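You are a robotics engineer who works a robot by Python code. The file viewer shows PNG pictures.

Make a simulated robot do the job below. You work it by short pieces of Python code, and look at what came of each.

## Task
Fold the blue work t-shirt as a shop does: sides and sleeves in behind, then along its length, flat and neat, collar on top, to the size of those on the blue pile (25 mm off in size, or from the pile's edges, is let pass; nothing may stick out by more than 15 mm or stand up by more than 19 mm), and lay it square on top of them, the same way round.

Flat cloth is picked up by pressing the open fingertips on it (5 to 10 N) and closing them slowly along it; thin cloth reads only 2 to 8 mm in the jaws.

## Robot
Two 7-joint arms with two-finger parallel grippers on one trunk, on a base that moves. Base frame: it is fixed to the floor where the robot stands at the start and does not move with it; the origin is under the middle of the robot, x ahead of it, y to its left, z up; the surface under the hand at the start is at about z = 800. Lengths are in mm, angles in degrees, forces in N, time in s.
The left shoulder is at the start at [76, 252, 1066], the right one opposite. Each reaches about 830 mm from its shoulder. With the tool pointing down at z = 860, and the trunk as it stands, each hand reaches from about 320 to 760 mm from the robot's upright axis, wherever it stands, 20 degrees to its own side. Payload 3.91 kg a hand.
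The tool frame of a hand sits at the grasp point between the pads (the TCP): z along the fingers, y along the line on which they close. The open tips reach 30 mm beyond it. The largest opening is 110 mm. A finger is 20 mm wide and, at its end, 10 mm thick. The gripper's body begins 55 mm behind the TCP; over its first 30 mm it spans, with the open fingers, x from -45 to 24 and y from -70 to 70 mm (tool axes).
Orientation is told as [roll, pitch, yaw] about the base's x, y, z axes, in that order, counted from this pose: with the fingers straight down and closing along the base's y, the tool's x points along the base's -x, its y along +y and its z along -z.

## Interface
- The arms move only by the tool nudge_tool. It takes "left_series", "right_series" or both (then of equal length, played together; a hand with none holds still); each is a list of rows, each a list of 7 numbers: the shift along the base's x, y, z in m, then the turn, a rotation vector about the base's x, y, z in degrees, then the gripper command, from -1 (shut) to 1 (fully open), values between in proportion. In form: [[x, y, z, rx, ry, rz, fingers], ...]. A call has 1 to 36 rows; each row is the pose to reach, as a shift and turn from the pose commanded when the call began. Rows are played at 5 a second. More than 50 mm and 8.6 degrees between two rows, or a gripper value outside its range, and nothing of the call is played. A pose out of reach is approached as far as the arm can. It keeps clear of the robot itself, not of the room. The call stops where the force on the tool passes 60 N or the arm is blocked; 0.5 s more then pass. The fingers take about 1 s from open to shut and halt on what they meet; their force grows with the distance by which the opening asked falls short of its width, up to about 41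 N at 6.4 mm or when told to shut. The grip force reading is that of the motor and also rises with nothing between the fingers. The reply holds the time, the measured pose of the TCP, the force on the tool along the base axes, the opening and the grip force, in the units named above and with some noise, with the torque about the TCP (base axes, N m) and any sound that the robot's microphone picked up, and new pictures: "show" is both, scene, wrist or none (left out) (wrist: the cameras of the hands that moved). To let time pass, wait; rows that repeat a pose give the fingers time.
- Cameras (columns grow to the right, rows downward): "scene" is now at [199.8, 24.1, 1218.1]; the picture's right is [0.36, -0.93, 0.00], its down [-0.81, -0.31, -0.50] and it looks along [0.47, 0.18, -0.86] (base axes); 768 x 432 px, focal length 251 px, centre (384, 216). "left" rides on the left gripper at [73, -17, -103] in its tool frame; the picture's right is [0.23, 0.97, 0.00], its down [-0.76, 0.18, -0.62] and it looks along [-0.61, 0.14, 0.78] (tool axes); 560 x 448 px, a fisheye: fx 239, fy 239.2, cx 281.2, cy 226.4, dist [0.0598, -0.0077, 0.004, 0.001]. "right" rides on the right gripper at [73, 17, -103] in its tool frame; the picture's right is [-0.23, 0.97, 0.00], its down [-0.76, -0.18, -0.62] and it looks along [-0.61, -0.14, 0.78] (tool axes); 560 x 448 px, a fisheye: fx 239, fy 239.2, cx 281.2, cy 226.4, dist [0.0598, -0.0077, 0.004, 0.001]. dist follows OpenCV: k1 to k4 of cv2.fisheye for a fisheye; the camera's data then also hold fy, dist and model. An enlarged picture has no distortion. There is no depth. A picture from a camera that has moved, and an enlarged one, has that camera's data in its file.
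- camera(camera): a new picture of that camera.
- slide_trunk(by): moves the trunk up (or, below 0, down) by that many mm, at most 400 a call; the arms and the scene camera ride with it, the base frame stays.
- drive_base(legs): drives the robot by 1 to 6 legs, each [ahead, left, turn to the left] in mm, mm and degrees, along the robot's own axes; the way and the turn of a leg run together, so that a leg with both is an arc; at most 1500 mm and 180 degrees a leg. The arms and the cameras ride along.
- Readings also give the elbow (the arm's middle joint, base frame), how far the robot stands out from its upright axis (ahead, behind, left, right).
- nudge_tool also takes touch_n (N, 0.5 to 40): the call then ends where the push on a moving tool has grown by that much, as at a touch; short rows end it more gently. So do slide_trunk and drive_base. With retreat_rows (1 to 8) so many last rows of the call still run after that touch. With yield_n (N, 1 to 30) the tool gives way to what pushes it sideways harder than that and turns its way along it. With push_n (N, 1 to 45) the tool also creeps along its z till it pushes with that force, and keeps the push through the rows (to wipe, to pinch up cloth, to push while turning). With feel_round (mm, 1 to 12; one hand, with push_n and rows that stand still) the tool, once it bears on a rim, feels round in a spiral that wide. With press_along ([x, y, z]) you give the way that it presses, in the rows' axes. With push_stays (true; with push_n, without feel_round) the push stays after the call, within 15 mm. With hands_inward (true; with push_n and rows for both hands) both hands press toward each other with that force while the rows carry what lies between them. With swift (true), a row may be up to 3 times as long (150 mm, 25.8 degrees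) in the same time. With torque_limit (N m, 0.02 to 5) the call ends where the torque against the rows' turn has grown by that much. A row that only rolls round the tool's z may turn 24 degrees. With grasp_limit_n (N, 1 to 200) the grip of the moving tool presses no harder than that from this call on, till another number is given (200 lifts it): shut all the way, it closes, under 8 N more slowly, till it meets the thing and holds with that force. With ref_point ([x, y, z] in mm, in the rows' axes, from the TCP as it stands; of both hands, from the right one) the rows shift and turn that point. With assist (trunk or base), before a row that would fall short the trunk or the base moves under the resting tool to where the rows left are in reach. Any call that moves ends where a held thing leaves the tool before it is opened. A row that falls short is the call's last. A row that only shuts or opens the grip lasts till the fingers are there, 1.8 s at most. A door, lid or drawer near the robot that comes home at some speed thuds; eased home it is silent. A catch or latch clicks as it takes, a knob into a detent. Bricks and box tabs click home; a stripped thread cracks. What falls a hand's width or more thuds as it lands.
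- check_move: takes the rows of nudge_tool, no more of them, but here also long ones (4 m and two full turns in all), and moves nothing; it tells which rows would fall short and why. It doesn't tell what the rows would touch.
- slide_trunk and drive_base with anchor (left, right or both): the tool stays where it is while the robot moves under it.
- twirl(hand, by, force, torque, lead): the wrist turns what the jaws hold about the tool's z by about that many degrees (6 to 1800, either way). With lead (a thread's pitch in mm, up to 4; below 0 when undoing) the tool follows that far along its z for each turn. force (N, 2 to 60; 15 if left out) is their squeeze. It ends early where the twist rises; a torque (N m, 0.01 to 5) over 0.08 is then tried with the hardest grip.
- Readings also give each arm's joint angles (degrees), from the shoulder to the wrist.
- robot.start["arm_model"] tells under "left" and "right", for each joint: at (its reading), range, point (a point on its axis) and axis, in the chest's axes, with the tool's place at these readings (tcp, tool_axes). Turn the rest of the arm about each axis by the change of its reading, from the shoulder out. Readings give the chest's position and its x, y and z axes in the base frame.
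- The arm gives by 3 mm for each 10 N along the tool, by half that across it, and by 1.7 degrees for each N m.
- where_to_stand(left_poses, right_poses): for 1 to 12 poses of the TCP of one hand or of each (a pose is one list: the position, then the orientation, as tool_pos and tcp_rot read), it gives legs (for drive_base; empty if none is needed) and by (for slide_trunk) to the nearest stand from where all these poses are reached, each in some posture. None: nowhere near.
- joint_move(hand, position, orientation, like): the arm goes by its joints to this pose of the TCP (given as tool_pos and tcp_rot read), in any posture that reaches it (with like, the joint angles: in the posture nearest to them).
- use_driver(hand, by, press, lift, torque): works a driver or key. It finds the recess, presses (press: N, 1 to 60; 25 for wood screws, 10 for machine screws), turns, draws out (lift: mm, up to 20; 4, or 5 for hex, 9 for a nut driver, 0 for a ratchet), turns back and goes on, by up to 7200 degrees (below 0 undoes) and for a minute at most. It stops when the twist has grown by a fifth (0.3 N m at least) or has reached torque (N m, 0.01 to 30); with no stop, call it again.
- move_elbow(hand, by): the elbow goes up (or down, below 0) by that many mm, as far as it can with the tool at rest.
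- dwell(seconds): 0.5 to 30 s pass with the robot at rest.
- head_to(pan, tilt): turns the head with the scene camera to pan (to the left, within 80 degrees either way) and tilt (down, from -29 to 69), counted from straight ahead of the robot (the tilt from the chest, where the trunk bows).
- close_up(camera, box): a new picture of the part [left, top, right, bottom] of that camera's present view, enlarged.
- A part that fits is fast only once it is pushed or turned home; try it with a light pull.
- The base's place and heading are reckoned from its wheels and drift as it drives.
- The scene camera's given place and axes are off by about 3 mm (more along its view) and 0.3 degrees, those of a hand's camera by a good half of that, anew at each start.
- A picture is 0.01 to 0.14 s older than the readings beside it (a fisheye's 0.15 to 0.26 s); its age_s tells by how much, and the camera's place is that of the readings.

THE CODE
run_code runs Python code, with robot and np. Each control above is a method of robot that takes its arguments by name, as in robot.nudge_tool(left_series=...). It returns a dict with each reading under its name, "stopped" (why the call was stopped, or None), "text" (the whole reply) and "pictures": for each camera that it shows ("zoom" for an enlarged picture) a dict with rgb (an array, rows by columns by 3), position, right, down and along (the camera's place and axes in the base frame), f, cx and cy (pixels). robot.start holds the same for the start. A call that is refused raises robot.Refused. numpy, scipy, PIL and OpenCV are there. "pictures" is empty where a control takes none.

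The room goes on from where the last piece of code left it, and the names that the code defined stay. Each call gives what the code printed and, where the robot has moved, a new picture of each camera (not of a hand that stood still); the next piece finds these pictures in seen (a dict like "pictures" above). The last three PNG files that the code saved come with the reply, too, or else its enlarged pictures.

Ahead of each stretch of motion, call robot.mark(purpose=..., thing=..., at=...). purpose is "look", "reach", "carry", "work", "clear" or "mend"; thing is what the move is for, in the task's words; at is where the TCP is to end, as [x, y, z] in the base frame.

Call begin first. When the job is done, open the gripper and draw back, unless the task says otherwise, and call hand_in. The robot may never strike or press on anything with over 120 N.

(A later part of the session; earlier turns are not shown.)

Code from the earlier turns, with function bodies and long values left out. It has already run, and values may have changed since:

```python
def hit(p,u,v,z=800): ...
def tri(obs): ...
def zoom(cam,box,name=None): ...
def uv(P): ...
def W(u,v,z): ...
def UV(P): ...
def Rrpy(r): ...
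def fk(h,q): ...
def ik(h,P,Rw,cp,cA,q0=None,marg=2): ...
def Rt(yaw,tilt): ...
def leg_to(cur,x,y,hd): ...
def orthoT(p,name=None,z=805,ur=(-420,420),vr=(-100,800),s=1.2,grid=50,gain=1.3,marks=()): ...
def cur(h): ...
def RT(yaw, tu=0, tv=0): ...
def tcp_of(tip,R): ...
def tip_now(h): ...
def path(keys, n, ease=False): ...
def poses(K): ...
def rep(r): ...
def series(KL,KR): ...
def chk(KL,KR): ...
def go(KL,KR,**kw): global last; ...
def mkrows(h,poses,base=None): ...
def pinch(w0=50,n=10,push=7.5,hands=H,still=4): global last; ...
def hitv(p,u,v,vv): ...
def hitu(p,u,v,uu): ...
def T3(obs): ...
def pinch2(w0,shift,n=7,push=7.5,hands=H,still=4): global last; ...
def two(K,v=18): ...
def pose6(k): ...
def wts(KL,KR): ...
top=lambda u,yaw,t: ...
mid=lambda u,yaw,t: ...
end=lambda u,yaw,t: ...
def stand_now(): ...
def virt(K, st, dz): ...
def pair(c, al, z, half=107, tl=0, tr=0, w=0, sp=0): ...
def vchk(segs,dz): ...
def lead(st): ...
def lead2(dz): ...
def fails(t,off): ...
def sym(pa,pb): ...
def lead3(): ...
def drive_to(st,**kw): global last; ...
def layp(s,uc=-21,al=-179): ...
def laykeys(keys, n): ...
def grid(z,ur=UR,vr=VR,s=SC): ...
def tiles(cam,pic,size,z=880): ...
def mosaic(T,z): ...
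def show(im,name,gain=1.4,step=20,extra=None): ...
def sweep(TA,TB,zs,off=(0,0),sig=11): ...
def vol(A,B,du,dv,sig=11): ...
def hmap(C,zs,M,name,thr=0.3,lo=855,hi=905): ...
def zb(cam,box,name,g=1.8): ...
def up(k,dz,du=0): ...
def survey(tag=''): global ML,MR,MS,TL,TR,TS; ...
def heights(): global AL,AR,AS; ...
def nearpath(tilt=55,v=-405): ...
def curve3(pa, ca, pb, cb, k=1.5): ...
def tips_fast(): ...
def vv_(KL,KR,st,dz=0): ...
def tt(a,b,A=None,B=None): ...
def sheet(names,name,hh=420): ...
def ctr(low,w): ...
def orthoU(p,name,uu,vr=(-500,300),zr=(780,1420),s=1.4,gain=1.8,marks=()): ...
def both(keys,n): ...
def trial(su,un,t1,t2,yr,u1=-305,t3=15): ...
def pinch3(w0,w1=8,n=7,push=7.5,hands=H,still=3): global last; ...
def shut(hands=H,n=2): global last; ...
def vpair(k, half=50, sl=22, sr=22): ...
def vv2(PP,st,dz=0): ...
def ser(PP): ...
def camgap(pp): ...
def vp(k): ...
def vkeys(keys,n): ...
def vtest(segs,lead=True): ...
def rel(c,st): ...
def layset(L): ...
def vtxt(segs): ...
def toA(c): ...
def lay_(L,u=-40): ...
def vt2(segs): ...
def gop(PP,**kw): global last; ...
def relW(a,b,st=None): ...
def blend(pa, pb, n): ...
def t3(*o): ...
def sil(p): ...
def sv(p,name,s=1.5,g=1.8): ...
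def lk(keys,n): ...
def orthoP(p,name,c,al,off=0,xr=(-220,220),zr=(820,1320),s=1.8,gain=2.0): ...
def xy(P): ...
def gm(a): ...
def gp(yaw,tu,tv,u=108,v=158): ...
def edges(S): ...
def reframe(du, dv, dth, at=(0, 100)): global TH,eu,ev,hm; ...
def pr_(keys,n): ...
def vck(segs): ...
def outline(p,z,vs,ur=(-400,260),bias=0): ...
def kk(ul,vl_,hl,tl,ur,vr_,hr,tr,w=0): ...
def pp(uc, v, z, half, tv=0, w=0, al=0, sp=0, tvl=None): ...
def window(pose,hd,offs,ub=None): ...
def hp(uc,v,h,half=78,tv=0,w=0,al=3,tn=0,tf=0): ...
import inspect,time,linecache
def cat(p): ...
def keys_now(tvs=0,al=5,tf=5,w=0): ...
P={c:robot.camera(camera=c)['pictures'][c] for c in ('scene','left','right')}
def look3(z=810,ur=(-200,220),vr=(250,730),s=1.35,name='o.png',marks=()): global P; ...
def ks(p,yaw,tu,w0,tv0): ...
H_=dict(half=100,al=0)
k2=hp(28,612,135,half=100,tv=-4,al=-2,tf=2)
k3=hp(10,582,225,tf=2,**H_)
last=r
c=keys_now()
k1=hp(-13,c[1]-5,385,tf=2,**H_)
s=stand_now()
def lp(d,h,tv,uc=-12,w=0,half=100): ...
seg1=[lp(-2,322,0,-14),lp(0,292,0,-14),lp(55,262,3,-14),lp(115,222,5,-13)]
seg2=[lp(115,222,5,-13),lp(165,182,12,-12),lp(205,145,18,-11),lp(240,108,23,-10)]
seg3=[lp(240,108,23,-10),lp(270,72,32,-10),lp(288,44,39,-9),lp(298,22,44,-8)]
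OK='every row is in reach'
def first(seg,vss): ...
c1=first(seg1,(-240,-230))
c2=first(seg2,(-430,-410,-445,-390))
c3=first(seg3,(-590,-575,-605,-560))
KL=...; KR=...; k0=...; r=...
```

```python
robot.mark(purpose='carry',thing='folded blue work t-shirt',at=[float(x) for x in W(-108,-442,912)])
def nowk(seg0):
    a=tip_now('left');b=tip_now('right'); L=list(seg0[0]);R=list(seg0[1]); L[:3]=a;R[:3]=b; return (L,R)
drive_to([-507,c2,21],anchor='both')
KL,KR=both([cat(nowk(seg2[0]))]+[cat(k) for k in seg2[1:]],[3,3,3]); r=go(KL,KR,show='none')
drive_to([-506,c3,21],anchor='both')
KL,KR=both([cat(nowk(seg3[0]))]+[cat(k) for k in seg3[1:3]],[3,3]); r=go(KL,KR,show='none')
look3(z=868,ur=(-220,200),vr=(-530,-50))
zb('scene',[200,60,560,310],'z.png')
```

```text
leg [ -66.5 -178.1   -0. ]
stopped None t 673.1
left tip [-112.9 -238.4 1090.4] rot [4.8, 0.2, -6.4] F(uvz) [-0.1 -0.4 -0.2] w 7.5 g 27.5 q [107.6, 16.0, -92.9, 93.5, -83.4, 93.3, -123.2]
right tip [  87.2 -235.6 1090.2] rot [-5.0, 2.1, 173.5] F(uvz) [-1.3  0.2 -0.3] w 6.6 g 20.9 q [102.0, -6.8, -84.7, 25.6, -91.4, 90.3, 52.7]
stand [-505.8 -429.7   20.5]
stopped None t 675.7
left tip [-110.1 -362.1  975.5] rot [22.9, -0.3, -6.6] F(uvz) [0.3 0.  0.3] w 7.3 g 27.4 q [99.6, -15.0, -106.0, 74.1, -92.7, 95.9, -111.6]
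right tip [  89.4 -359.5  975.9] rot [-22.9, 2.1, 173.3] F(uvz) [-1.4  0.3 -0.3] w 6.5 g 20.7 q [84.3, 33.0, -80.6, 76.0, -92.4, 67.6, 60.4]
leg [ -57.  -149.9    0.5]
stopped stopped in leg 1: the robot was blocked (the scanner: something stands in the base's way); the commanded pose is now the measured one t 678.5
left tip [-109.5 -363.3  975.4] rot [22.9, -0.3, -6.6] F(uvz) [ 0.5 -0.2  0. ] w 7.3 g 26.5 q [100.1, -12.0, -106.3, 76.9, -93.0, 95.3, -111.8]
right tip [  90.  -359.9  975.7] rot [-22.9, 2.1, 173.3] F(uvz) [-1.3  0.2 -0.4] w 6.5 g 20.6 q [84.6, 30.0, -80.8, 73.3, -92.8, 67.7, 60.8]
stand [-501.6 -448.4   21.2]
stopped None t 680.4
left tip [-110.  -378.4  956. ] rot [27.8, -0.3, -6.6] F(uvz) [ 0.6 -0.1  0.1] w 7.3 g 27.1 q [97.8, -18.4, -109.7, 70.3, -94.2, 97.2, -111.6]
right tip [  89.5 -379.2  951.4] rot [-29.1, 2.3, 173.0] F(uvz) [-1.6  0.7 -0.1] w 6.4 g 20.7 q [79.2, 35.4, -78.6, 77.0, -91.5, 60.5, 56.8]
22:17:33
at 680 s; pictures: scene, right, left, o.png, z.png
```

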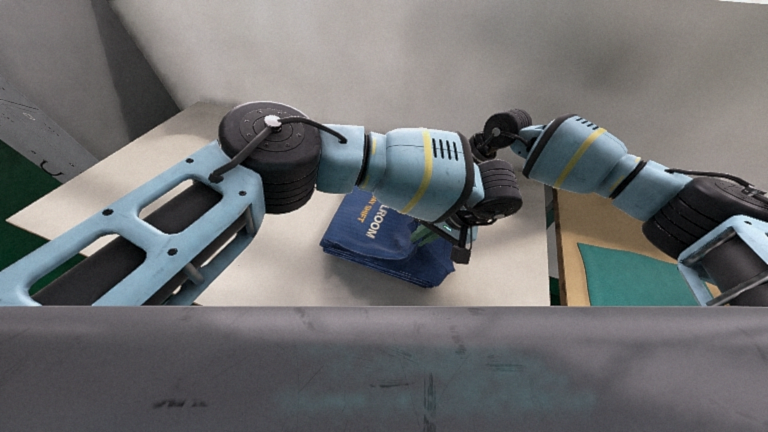

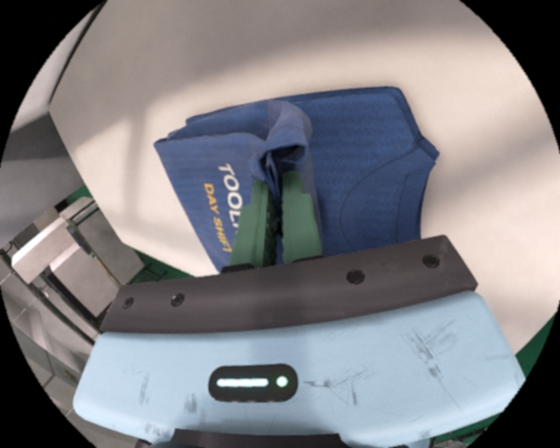

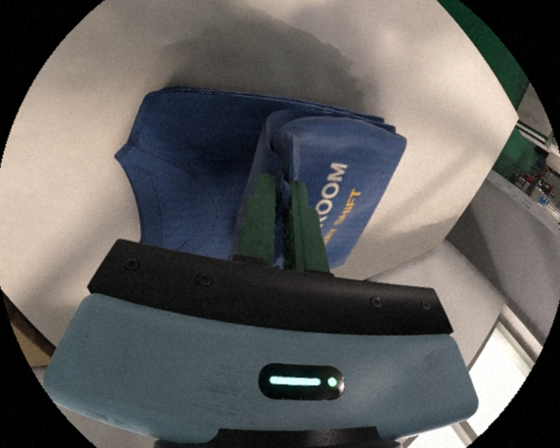

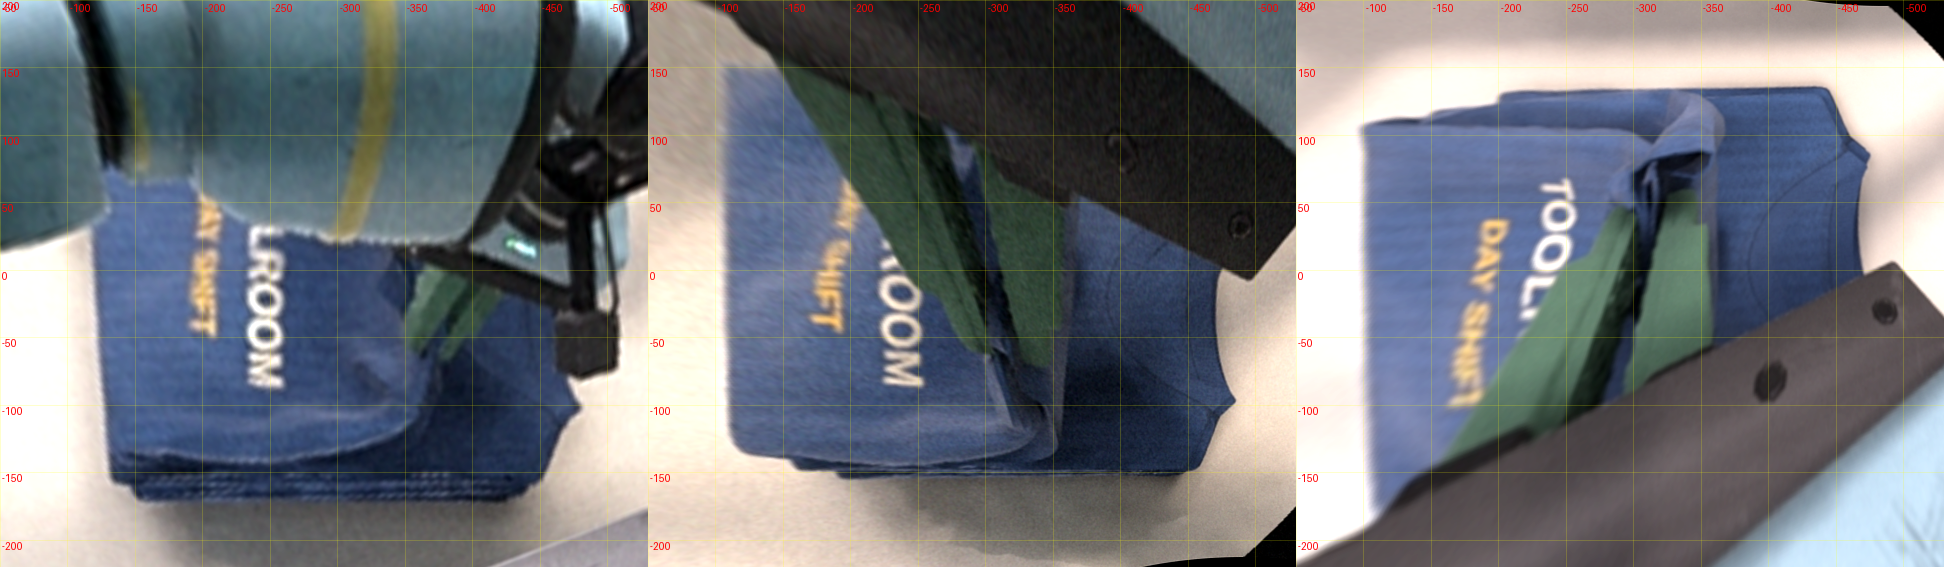

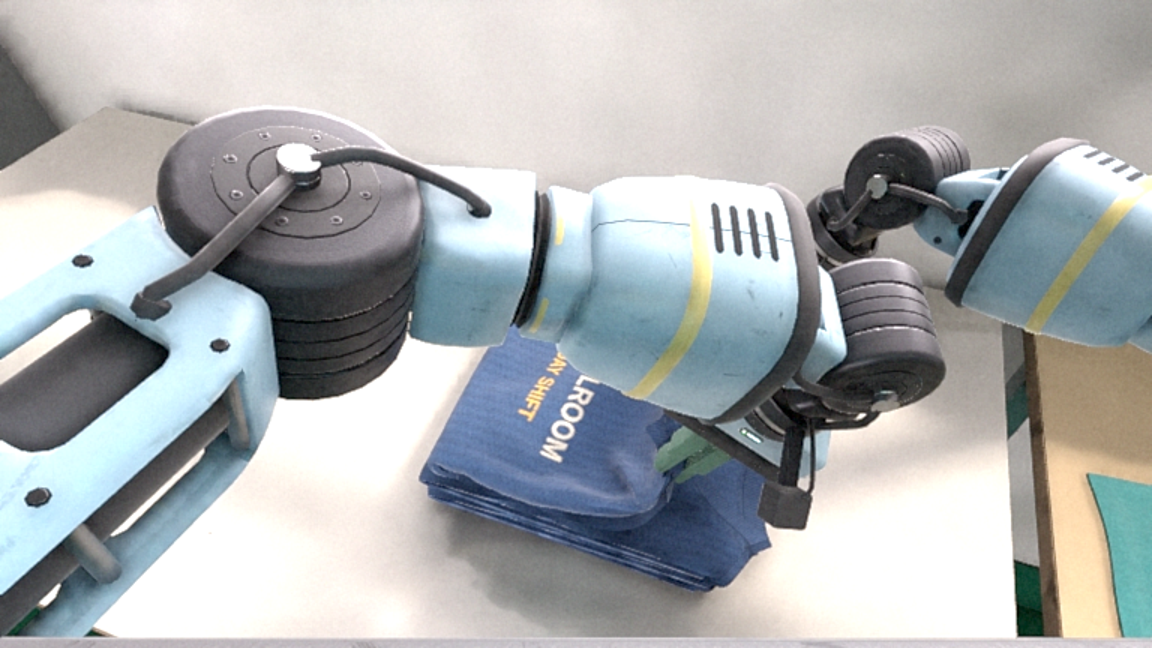

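```python
t0=time.time(); s=stand_now(); print(s)
def fk(v,h,tv,tn=0,w=0,uc=-8,half=100,tf=2): return hp(uc,v,68+h,half=half,al=0.8,tv=tv,tf=tf,tn=tn,w=w)
for st in (tuple(s),(s[0],s[1]+25,12.0),(s[0]-45,s[1]-110,21.0)):
  for dz in (0,-120):
    for tn in (0,14):
        print(np.round(st),dz,tn,vck([(st,dz,[fk(-422,20,tv,tn) for tv in (12,20,28,36,44)])]))
        if time.time()-t0>40: break
print(last['text'][:1500])
```

```text
[-501.6 -448.4   21.2]
[-502. -448.   21.] 0 0 [('l', '2, 3, 4, 5', 'the arm would meet the r', '3.0')]
[-502. -448.   21.] 0 14 [('l', '3, 4, 5', 'the arm would meet the r', '2.0')]
[-502. -448.   21.] -120 0 [('l', '3, 4, 5', 'the arm would meet the r', '5.0')]
[-502. -448.   21.] -120 14 [('l', '3, 4, 5', 'the arm would meet the r', '3.0')]
[-502. -423.   12.] 0 0 [('l', '3, 4, 5', 'the arm would meet the r', '3.0')]
[-502. -423.   12.] 0 14 [('l', '3, 4, 5', 'the arm would meet the r', '2.0')]
[-502. -423.   12.] -120 0 [('l', '4, 5', 'the arm would meet the r', '5.0')]
[-502. -423.   12.] -120 14 [('l', '4, 5', 'the arm would meet the r', '4.0')]
[-547. -558.   21.] 0 0 [('l', '4, 5', 'the arm would meet the r', '2.0'), ('r', '1', 'the arm is stretched', '5.0')]
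[-547. -558.   21.] 0 14 [('r', '1', 'the arm is stretched', '5.0')]
[-547. -558.   21.] -120 0 [('l', '5', 'the arm would meet the r', '3.0')]
[-547. -558.   21.] -120 14 every row is in reach
clock: 680.4
left_tool_pos: [488.7, -582.2, 982.5]
left_tcp_rot: [27.8, -0.3, -6.6]
left_wrist_force: [0.6, -0.2, 0.1]
left_moment: [-0.11, 0.03, 0.01]
left_gripper_width: 7.3
left_grip_force: 27.1
left_joint angles: [97.8, -18.4, -109.7, 70.3, -94.2, 97.2, -111.6]
left_elbow: [367.1, -398.1, 1244.7]
left hand out of reach, approached as far as the arm can: row 2 (row 2: the arm would meet the robot's body; short by 6.0 mm and 1.0 degrees)
right_tool_pos: [685.5, -608.2, 977.6]
right_tcp_rot: [-29.1, 2.3, 173.0]
right_wrist_force: [-1.5, 0.9, -0.1]
right_moment: [-0.15, -0.1, -0.08]
right_gripper_width: 6.4
right_grip_force: 20.7
right_joint angles: [79.2, 35.4, -78.6, 77.0, -91.5, 60.5, 56.8]
right_elbow: [465.8, -931.0, 1169.1]
left joints allow a turn about the tool's z of: [60.0, -290.0]
right joints allow a turn about the tool's z of: [110.0, -220.0]
trunk travel left (down, up): [-510.0, 5.0]
robot x, y, heading: [93.2, -589.1, 14.1]
stands out: [640.0, 280.0, 320.0, 500.0]
chest position: [78.9, -592.4, 1259.2]
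chest axes: [[0.9611, 0.237, -0.1416], [-0.2394, 0.9709, -0.0001], [0.1374, 0.034, 0.9899]]
head pan, tilt: [0.0, 52.0]
stops so far: 2
at 680 s; pictures: scene
```

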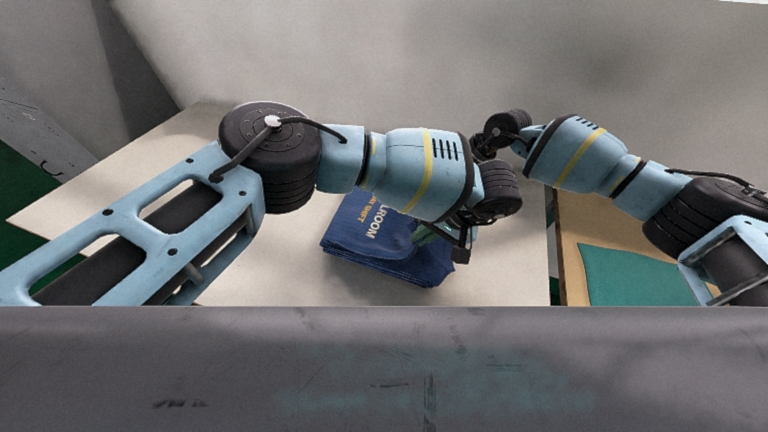

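```python
def fk2(v,h,tl,tr,tn,w=0,uc=-7,half=100):
    L,R=hp(uc,v,68+h,half=half,al=0.8,tv=tl,tf=2,tn=tn,w=w); R[5]=tr; return (L,R)
a=tip_now('left');b=tip_now('right')
k0=([a[0],a[1],a[2],0.8,0,27.8,0],[b[0],b[1],b[2],-179.2,2,29,0])
for tl in (24,21,18,14):
    ks_=[k0,fk2(-400,56,tl+1,34,7),fk2(-417,35,tl,38,11),fk2(-427,20,tl,42,12),fk2(-429,21,tl-1,42,12,w=24),fk2(-462,24,tl-11,36,12,w=28),fk2(-498,27,tl-23,26,12,w=28),fk2(-490,110,tl-26,10,8,w=28)]
    KL,KR=both([cat(k) for k in ks_],[2,2,2,3,3,3,4]); t=chk(KL,KR)
    if 'every row' in t: break
print(tl)
if 'every row' in t:
    robot.mark(purpose='carry',thing='folded blue work t-shirt',at=[float(x) for x in W(-113,-440,915)])
    r=go(KL[:6],KR[:6],show='none')
    zb('left',[130,70,450,310],'a.png');zb('right',[110,60,450,310],'b.png')
    look3(z=875,ur=(-220,200),vr=(-530,-50))
```

```text
left hand would fall short: row 5, 6, 7, 8, 9, 10, 11 (row 5: the arm would meet the robot's body; short by 9.0 mm and 0.0 degrees; another posture of the arm reaches the last pose; with assist the robot looks for a place from which the rows are in reach)
every row is in reach
21
stopped None t 682.6
left tip [-106.5 -428.5  888.4] rot [21.1, -12.3, -8.5] F(uvz) [0.3 0.  0.5] w 7.3 g 27.4 q [82.8, -18.5, -105.1, 72.6, -118.7, 93.2, -104.0]
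right tip [  93.6 -425.6  888.2] rot [-41.9, 2.5, 172.6] F(uvz) [-1.5  1.  -0.1] w 6.5 g 21.1 q [65.1, 42.5, -71.5, 75.2, -80.5, 47.6, 36.2]
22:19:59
at 683 s; pictures: scene, right, left, a.png, b.png, o.png
```

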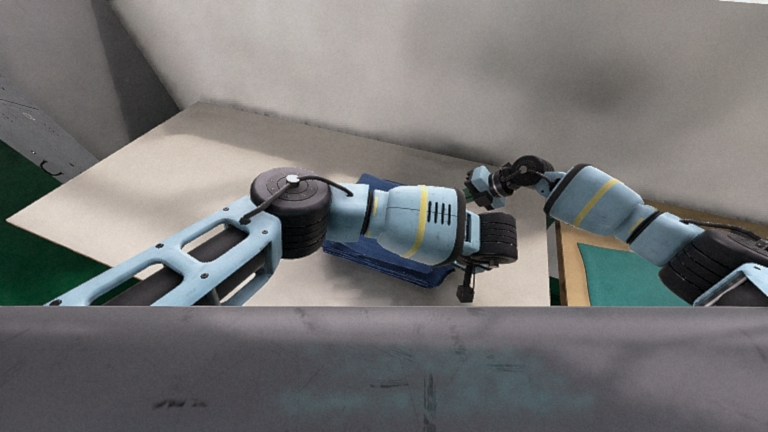

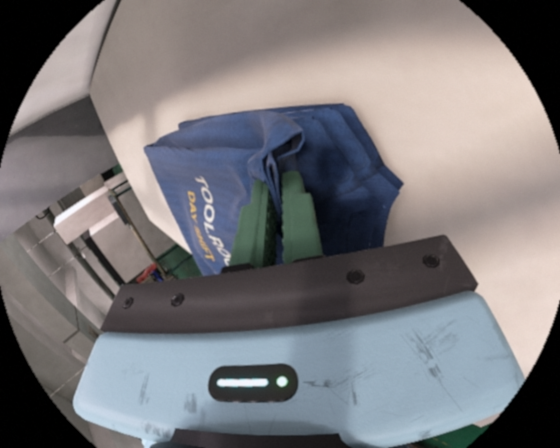

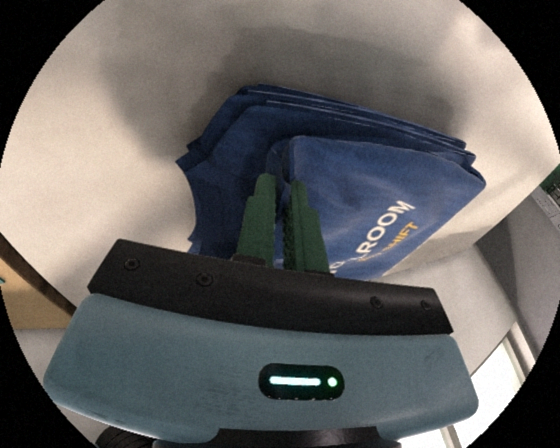

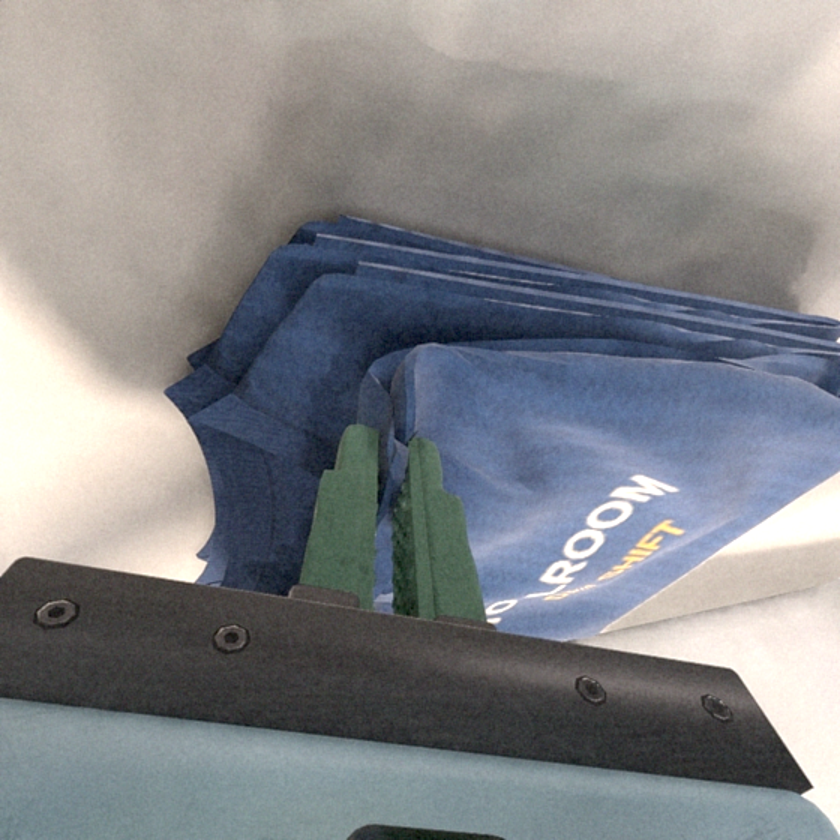

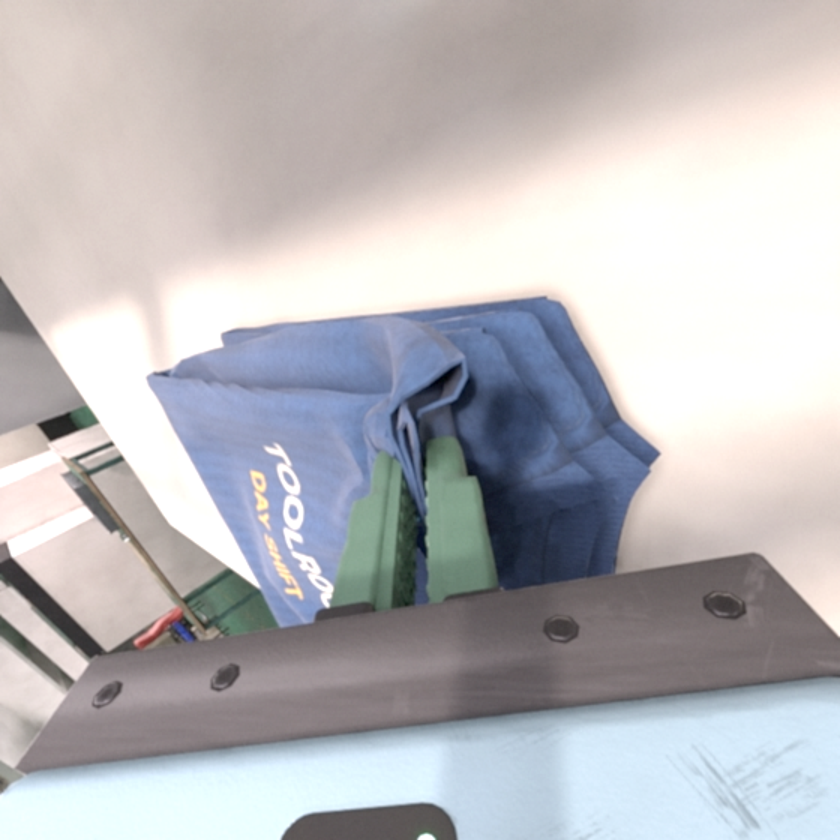

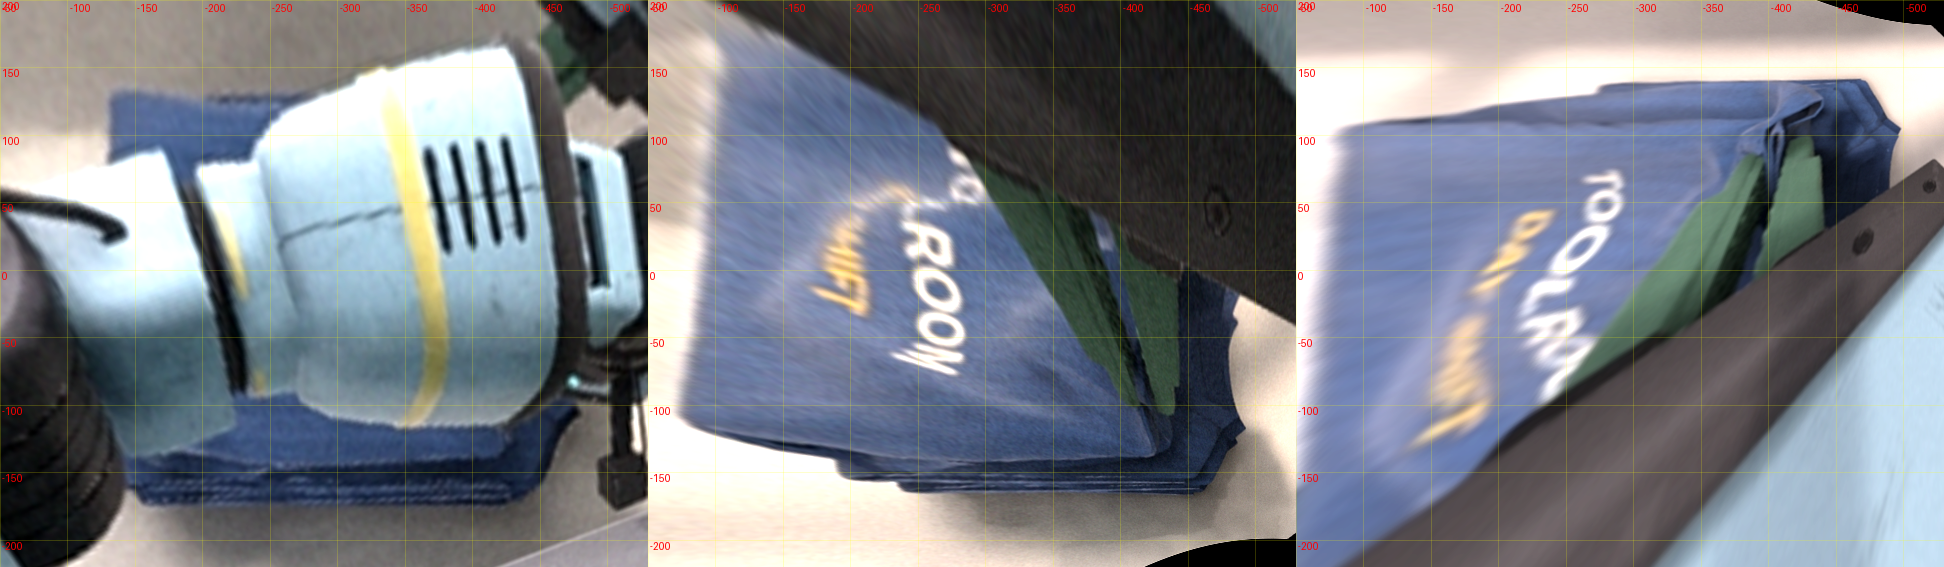

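```python
robot.mark(purpose='clear',thing='folded blue work t-shirt',at=[float(x) for x in W(-110,-488,1008)])
r=go(KL[6:],KR[6:],show='none')
look3(z=875,ur=(-220,200),vr=(-530,-50))
zb('left',[110,50,470,290],'a.png');zb('right',[100,40,460,290],'b.png')
```

```text
stopped None t 685.8
left tip [-108.1 -491.5  977.2] rot [-5.0, -7.4, -6.2] F(uvz) [-1.1 -0.2  0.8] w 28.3 g 0.0 q [85.4, -11.8, -87.9, 81.4, -108.6, 85.7, -107.6]
right tip [  92.8 -488.8  977.7] rot [-9.9, 1.9, 173.7] F(uvz) [-1.2  0.6  0.1] w 26.5 g 0.0 q [85.5, 42.7, -80.8, 82.7, -95.8, 79.8, 59.1]
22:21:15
at 686 s; pictures: scene, right, left, o.png, a.png, b.png
```

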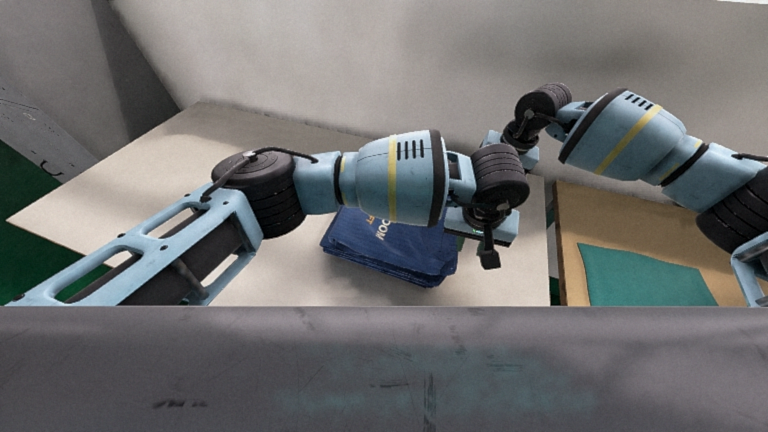

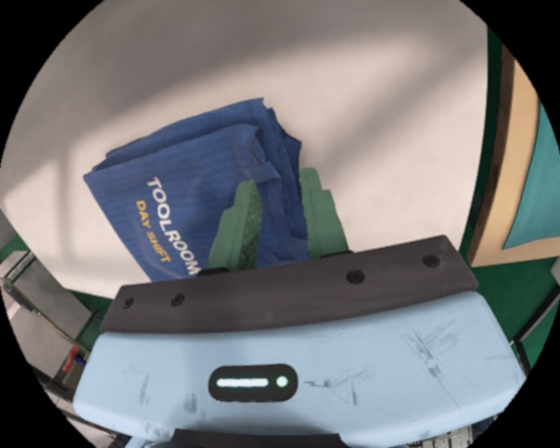

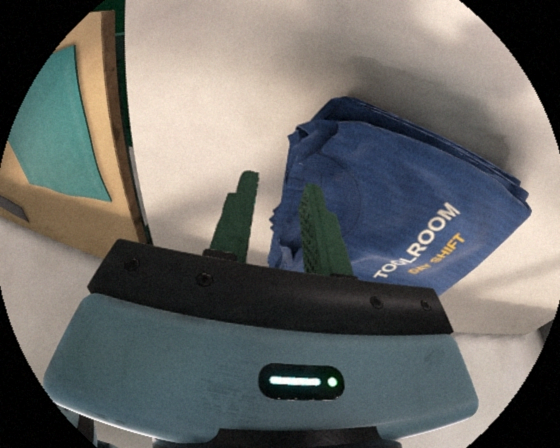

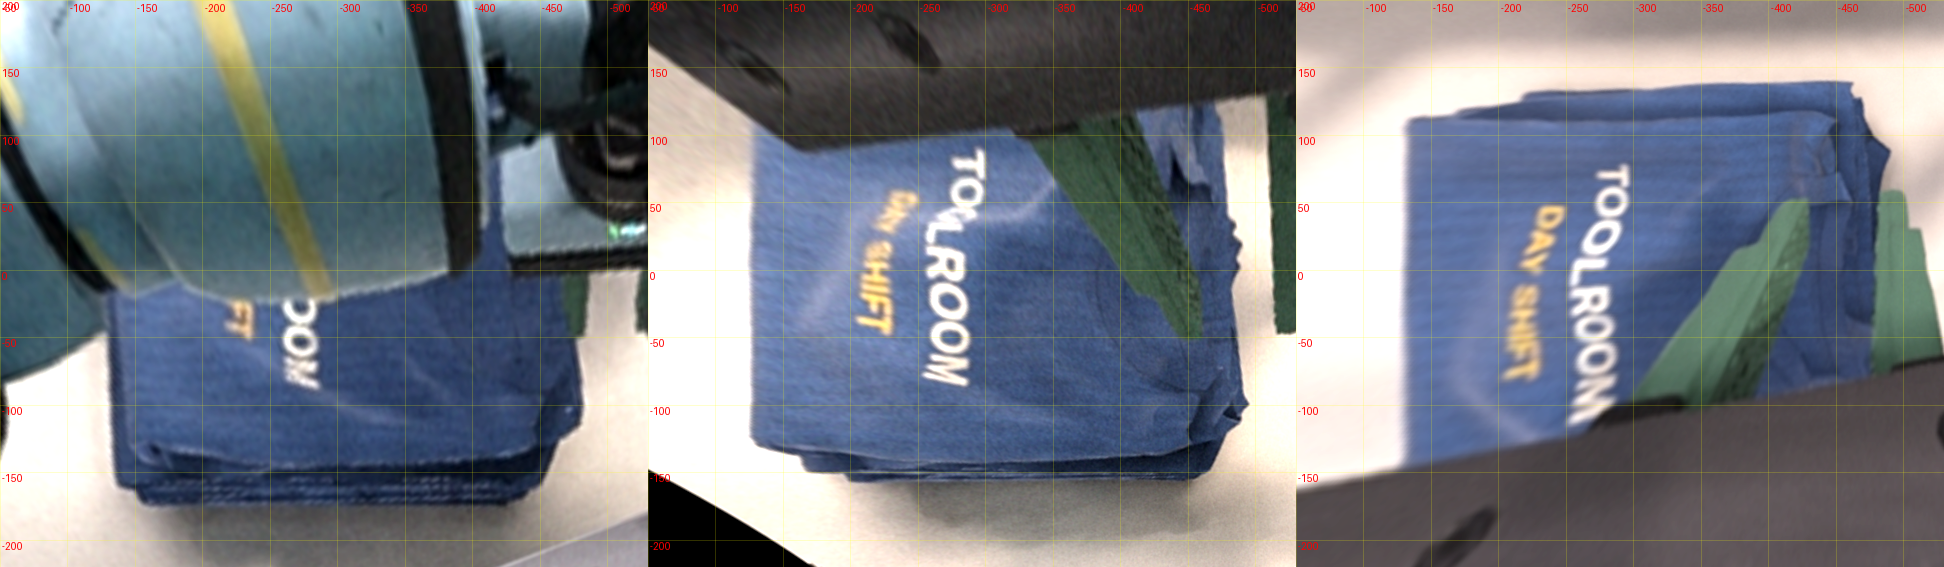

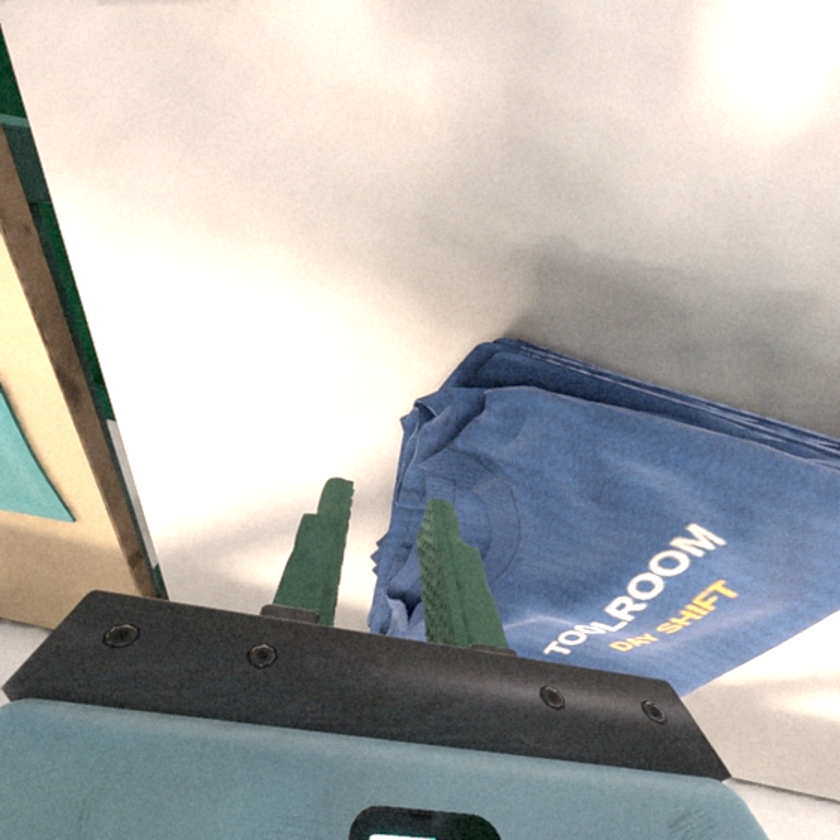

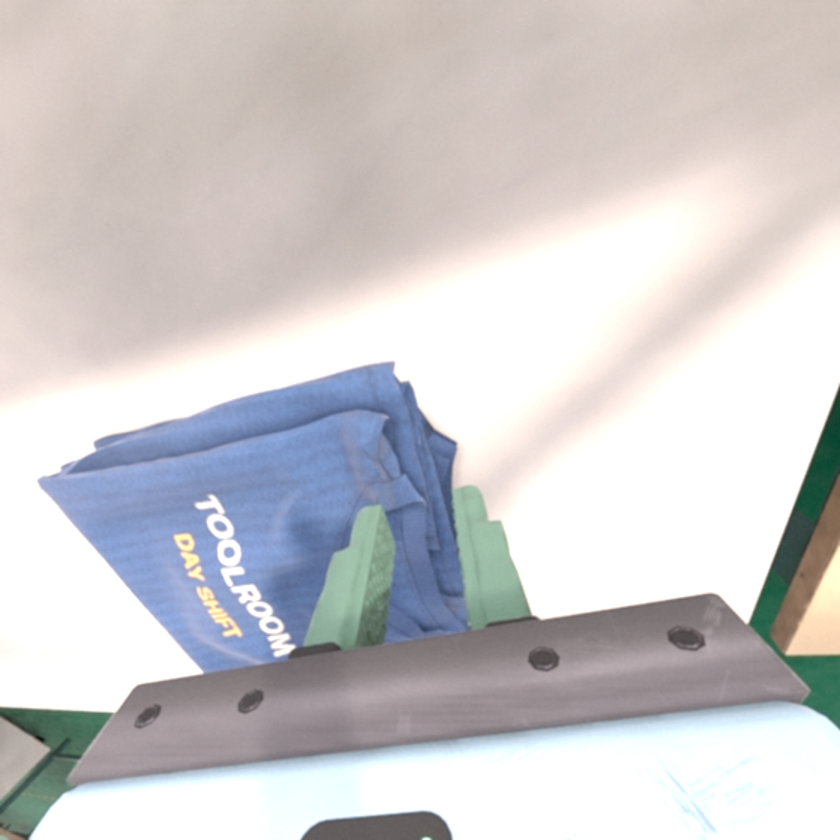

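```python
zb('left',[255,90,375,280],'a.png',2.1);zb('right',[205,85,335,270],'b.png',1.5);zb('scene',[310,190,480,300],'z.png',2.0)
for nm in P: print(nm,UV(P[nm]['position']))
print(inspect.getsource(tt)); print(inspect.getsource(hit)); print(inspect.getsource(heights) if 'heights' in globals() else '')
```

```text
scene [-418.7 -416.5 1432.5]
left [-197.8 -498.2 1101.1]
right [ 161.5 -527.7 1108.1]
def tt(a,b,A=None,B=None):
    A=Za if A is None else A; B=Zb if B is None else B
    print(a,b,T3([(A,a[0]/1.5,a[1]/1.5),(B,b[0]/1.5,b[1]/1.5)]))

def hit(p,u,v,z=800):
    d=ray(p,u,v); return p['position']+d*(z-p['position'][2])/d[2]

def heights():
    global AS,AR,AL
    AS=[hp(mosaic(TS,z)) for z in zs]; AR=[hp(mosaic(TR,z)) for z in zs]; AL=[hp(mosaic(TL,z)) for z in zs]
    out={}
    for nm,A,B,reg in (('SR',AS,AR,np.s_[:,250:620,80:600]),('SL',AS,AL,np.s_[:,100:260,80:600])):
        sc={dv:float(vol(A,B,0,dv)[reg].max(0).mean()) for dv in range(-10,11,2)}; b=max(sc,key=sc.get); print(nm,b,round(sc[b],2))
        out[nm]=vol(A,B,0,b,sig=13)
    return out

at 686 s; pictures: a.png, b.png, z.png
```

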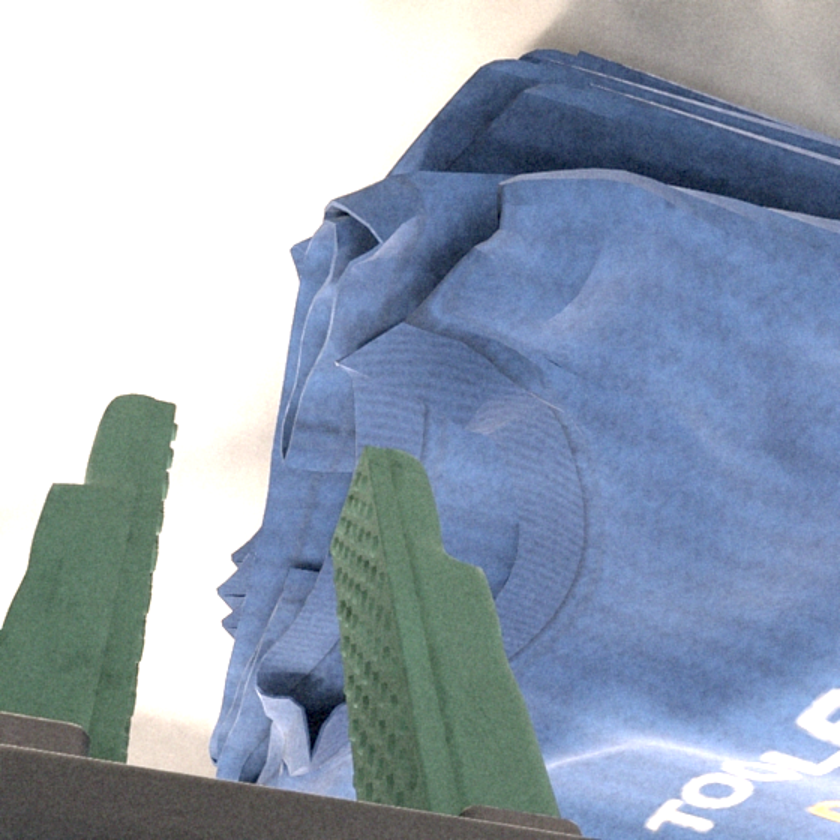

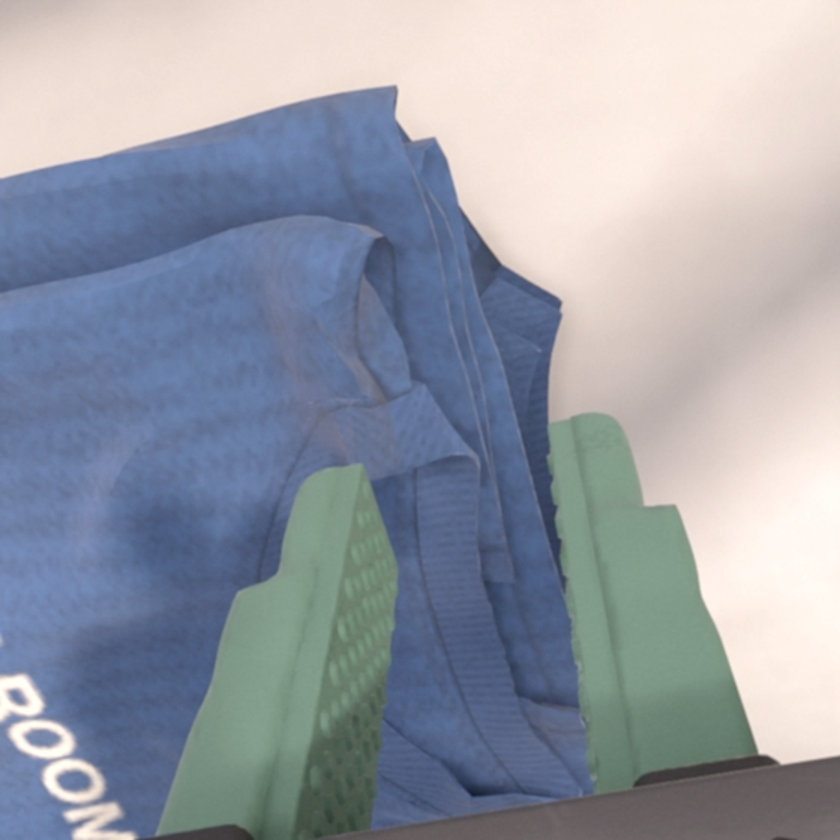

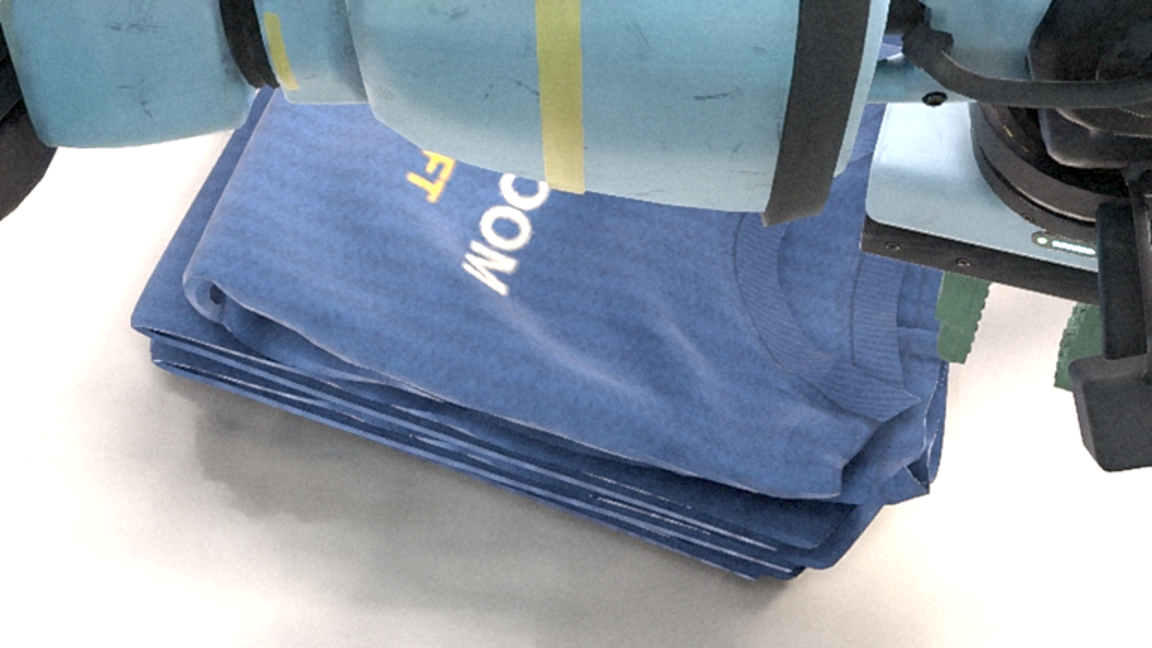

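```python
a=tip_now('left');b=tip_now('right')
L=[[a[0],a[1],a[2],0.8,8,-5,28],[-108,-440,915,0.8,4,0,2],[-108,-438,872,0.8,3,0,2]]
R=[[b[0],b[1],b[2],-179.2,2,10,27],[88,-438,915,-179.2,0,0,2],[88,-438,872,-179.2,0,0,2]]
KL=path(L,[3,3]);KR=path(R,[3,3]); t=chk(KL,KR)
robot.mark(purpose='mend',thing='shoulders of the folded blue work t-shirt',at=[float(x) for x in W(-92,-460,896)])
r=go(KL,KR,show='none')
d=(W(17,-20,0)-W(0,0,0))/1000
rows=[[0,0,0,0,0,0,2/55-1]]*5+[[float(d[0]*f),float(d[1]*f),0,0,0,0,2/55-1] for f in np.linspace(0,1,5)[1:]]
r=robot.nudge_tool(left_series=rows,right_series=rows,push_n=2.5,show='none'); last=r; rep(r)
a=tip_now('left');b=tip_now('right')
L=[[a[0],a[1],a[2],0.8,3,0,2],[a[0],a[1],905,0.8,3,0,2],[-108,-491,977,0.8,8,-5,28]]
R=[[b[0],b[1],b[2],-179.2,0,0,2],[b[0],b[1],905,-179.2,0,0,2],[93,-489,977,-179.2,2,10,27]]
r=go(path(L,[1,3]),path(R,[1,3]),show='none')
look3(z=875,ur=(-220,200),vr=(-530,-50))
zb('left',[255,90,375,280],'a.png',2.1);zb('right',[205,85,335,270],'b.png',1.5)
```

```text
every row is in reach
stopped None t 687.8
left tip [-107.5 -438.3  872.7] rot [-0.2, -3.6, -6.2] F(uvz) [-1.1 -0.4  0.5] w 0.0 g 29.1 q [78.4, -8.3, -96.3, 75.4, -111.4, 80.5, -113.5]
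right tip [  87.7 -438.   872. ] rot [-0.1, 0.1, 173.6] F(uvz) [-1.4  0.6  0.7] w 0.0 g 27.8 q [80.1, 25.6, -87.3, 64.0, -102.6, 78.2, 59.5]
stopped None t 690.0
left tip [ -90.4 -458.9  868.5] rot [-0.3, -3.0, -6.3] F(uvz) [-1.2 -0.1  0.8] w 0.0 g 28.9 q [77.9, -13.8, -96.0, 66.0, -110.3, 79.6, -117.5]
right tip [ 104.7 -458.8  868.1] rot [-0.2, 0.0, 173.6] F(uvz) [-1.4  0.7  1.4] w 0.0 g 27.8 q [79.8, 26.6, -86.8, 60.7, -101.8, 77.5, 55.1]
stopped None t 691.9
left tip [-107.9 -490.4  977. ] rot [-5.0, -8.2, -5.6] F(uvz) [-1.  -0.3  0.8] w 27.7 g 0.0 q [86.5, -11.4, -89.3, 82.3, -108.2, 84.4, -106.1]
right tip [  93.  -488.8  977.1] rot [-9.8, 2.1, 173.4] F(uvz) [-0.7  0.5  0.1] w 27.0 g 0.0 q [84.9, 42.5, -80.1, 82.8, -96.6, 80.2, 59.5]
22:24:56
at 692 s; pictures: scene, o.png, a.png, b.png
```

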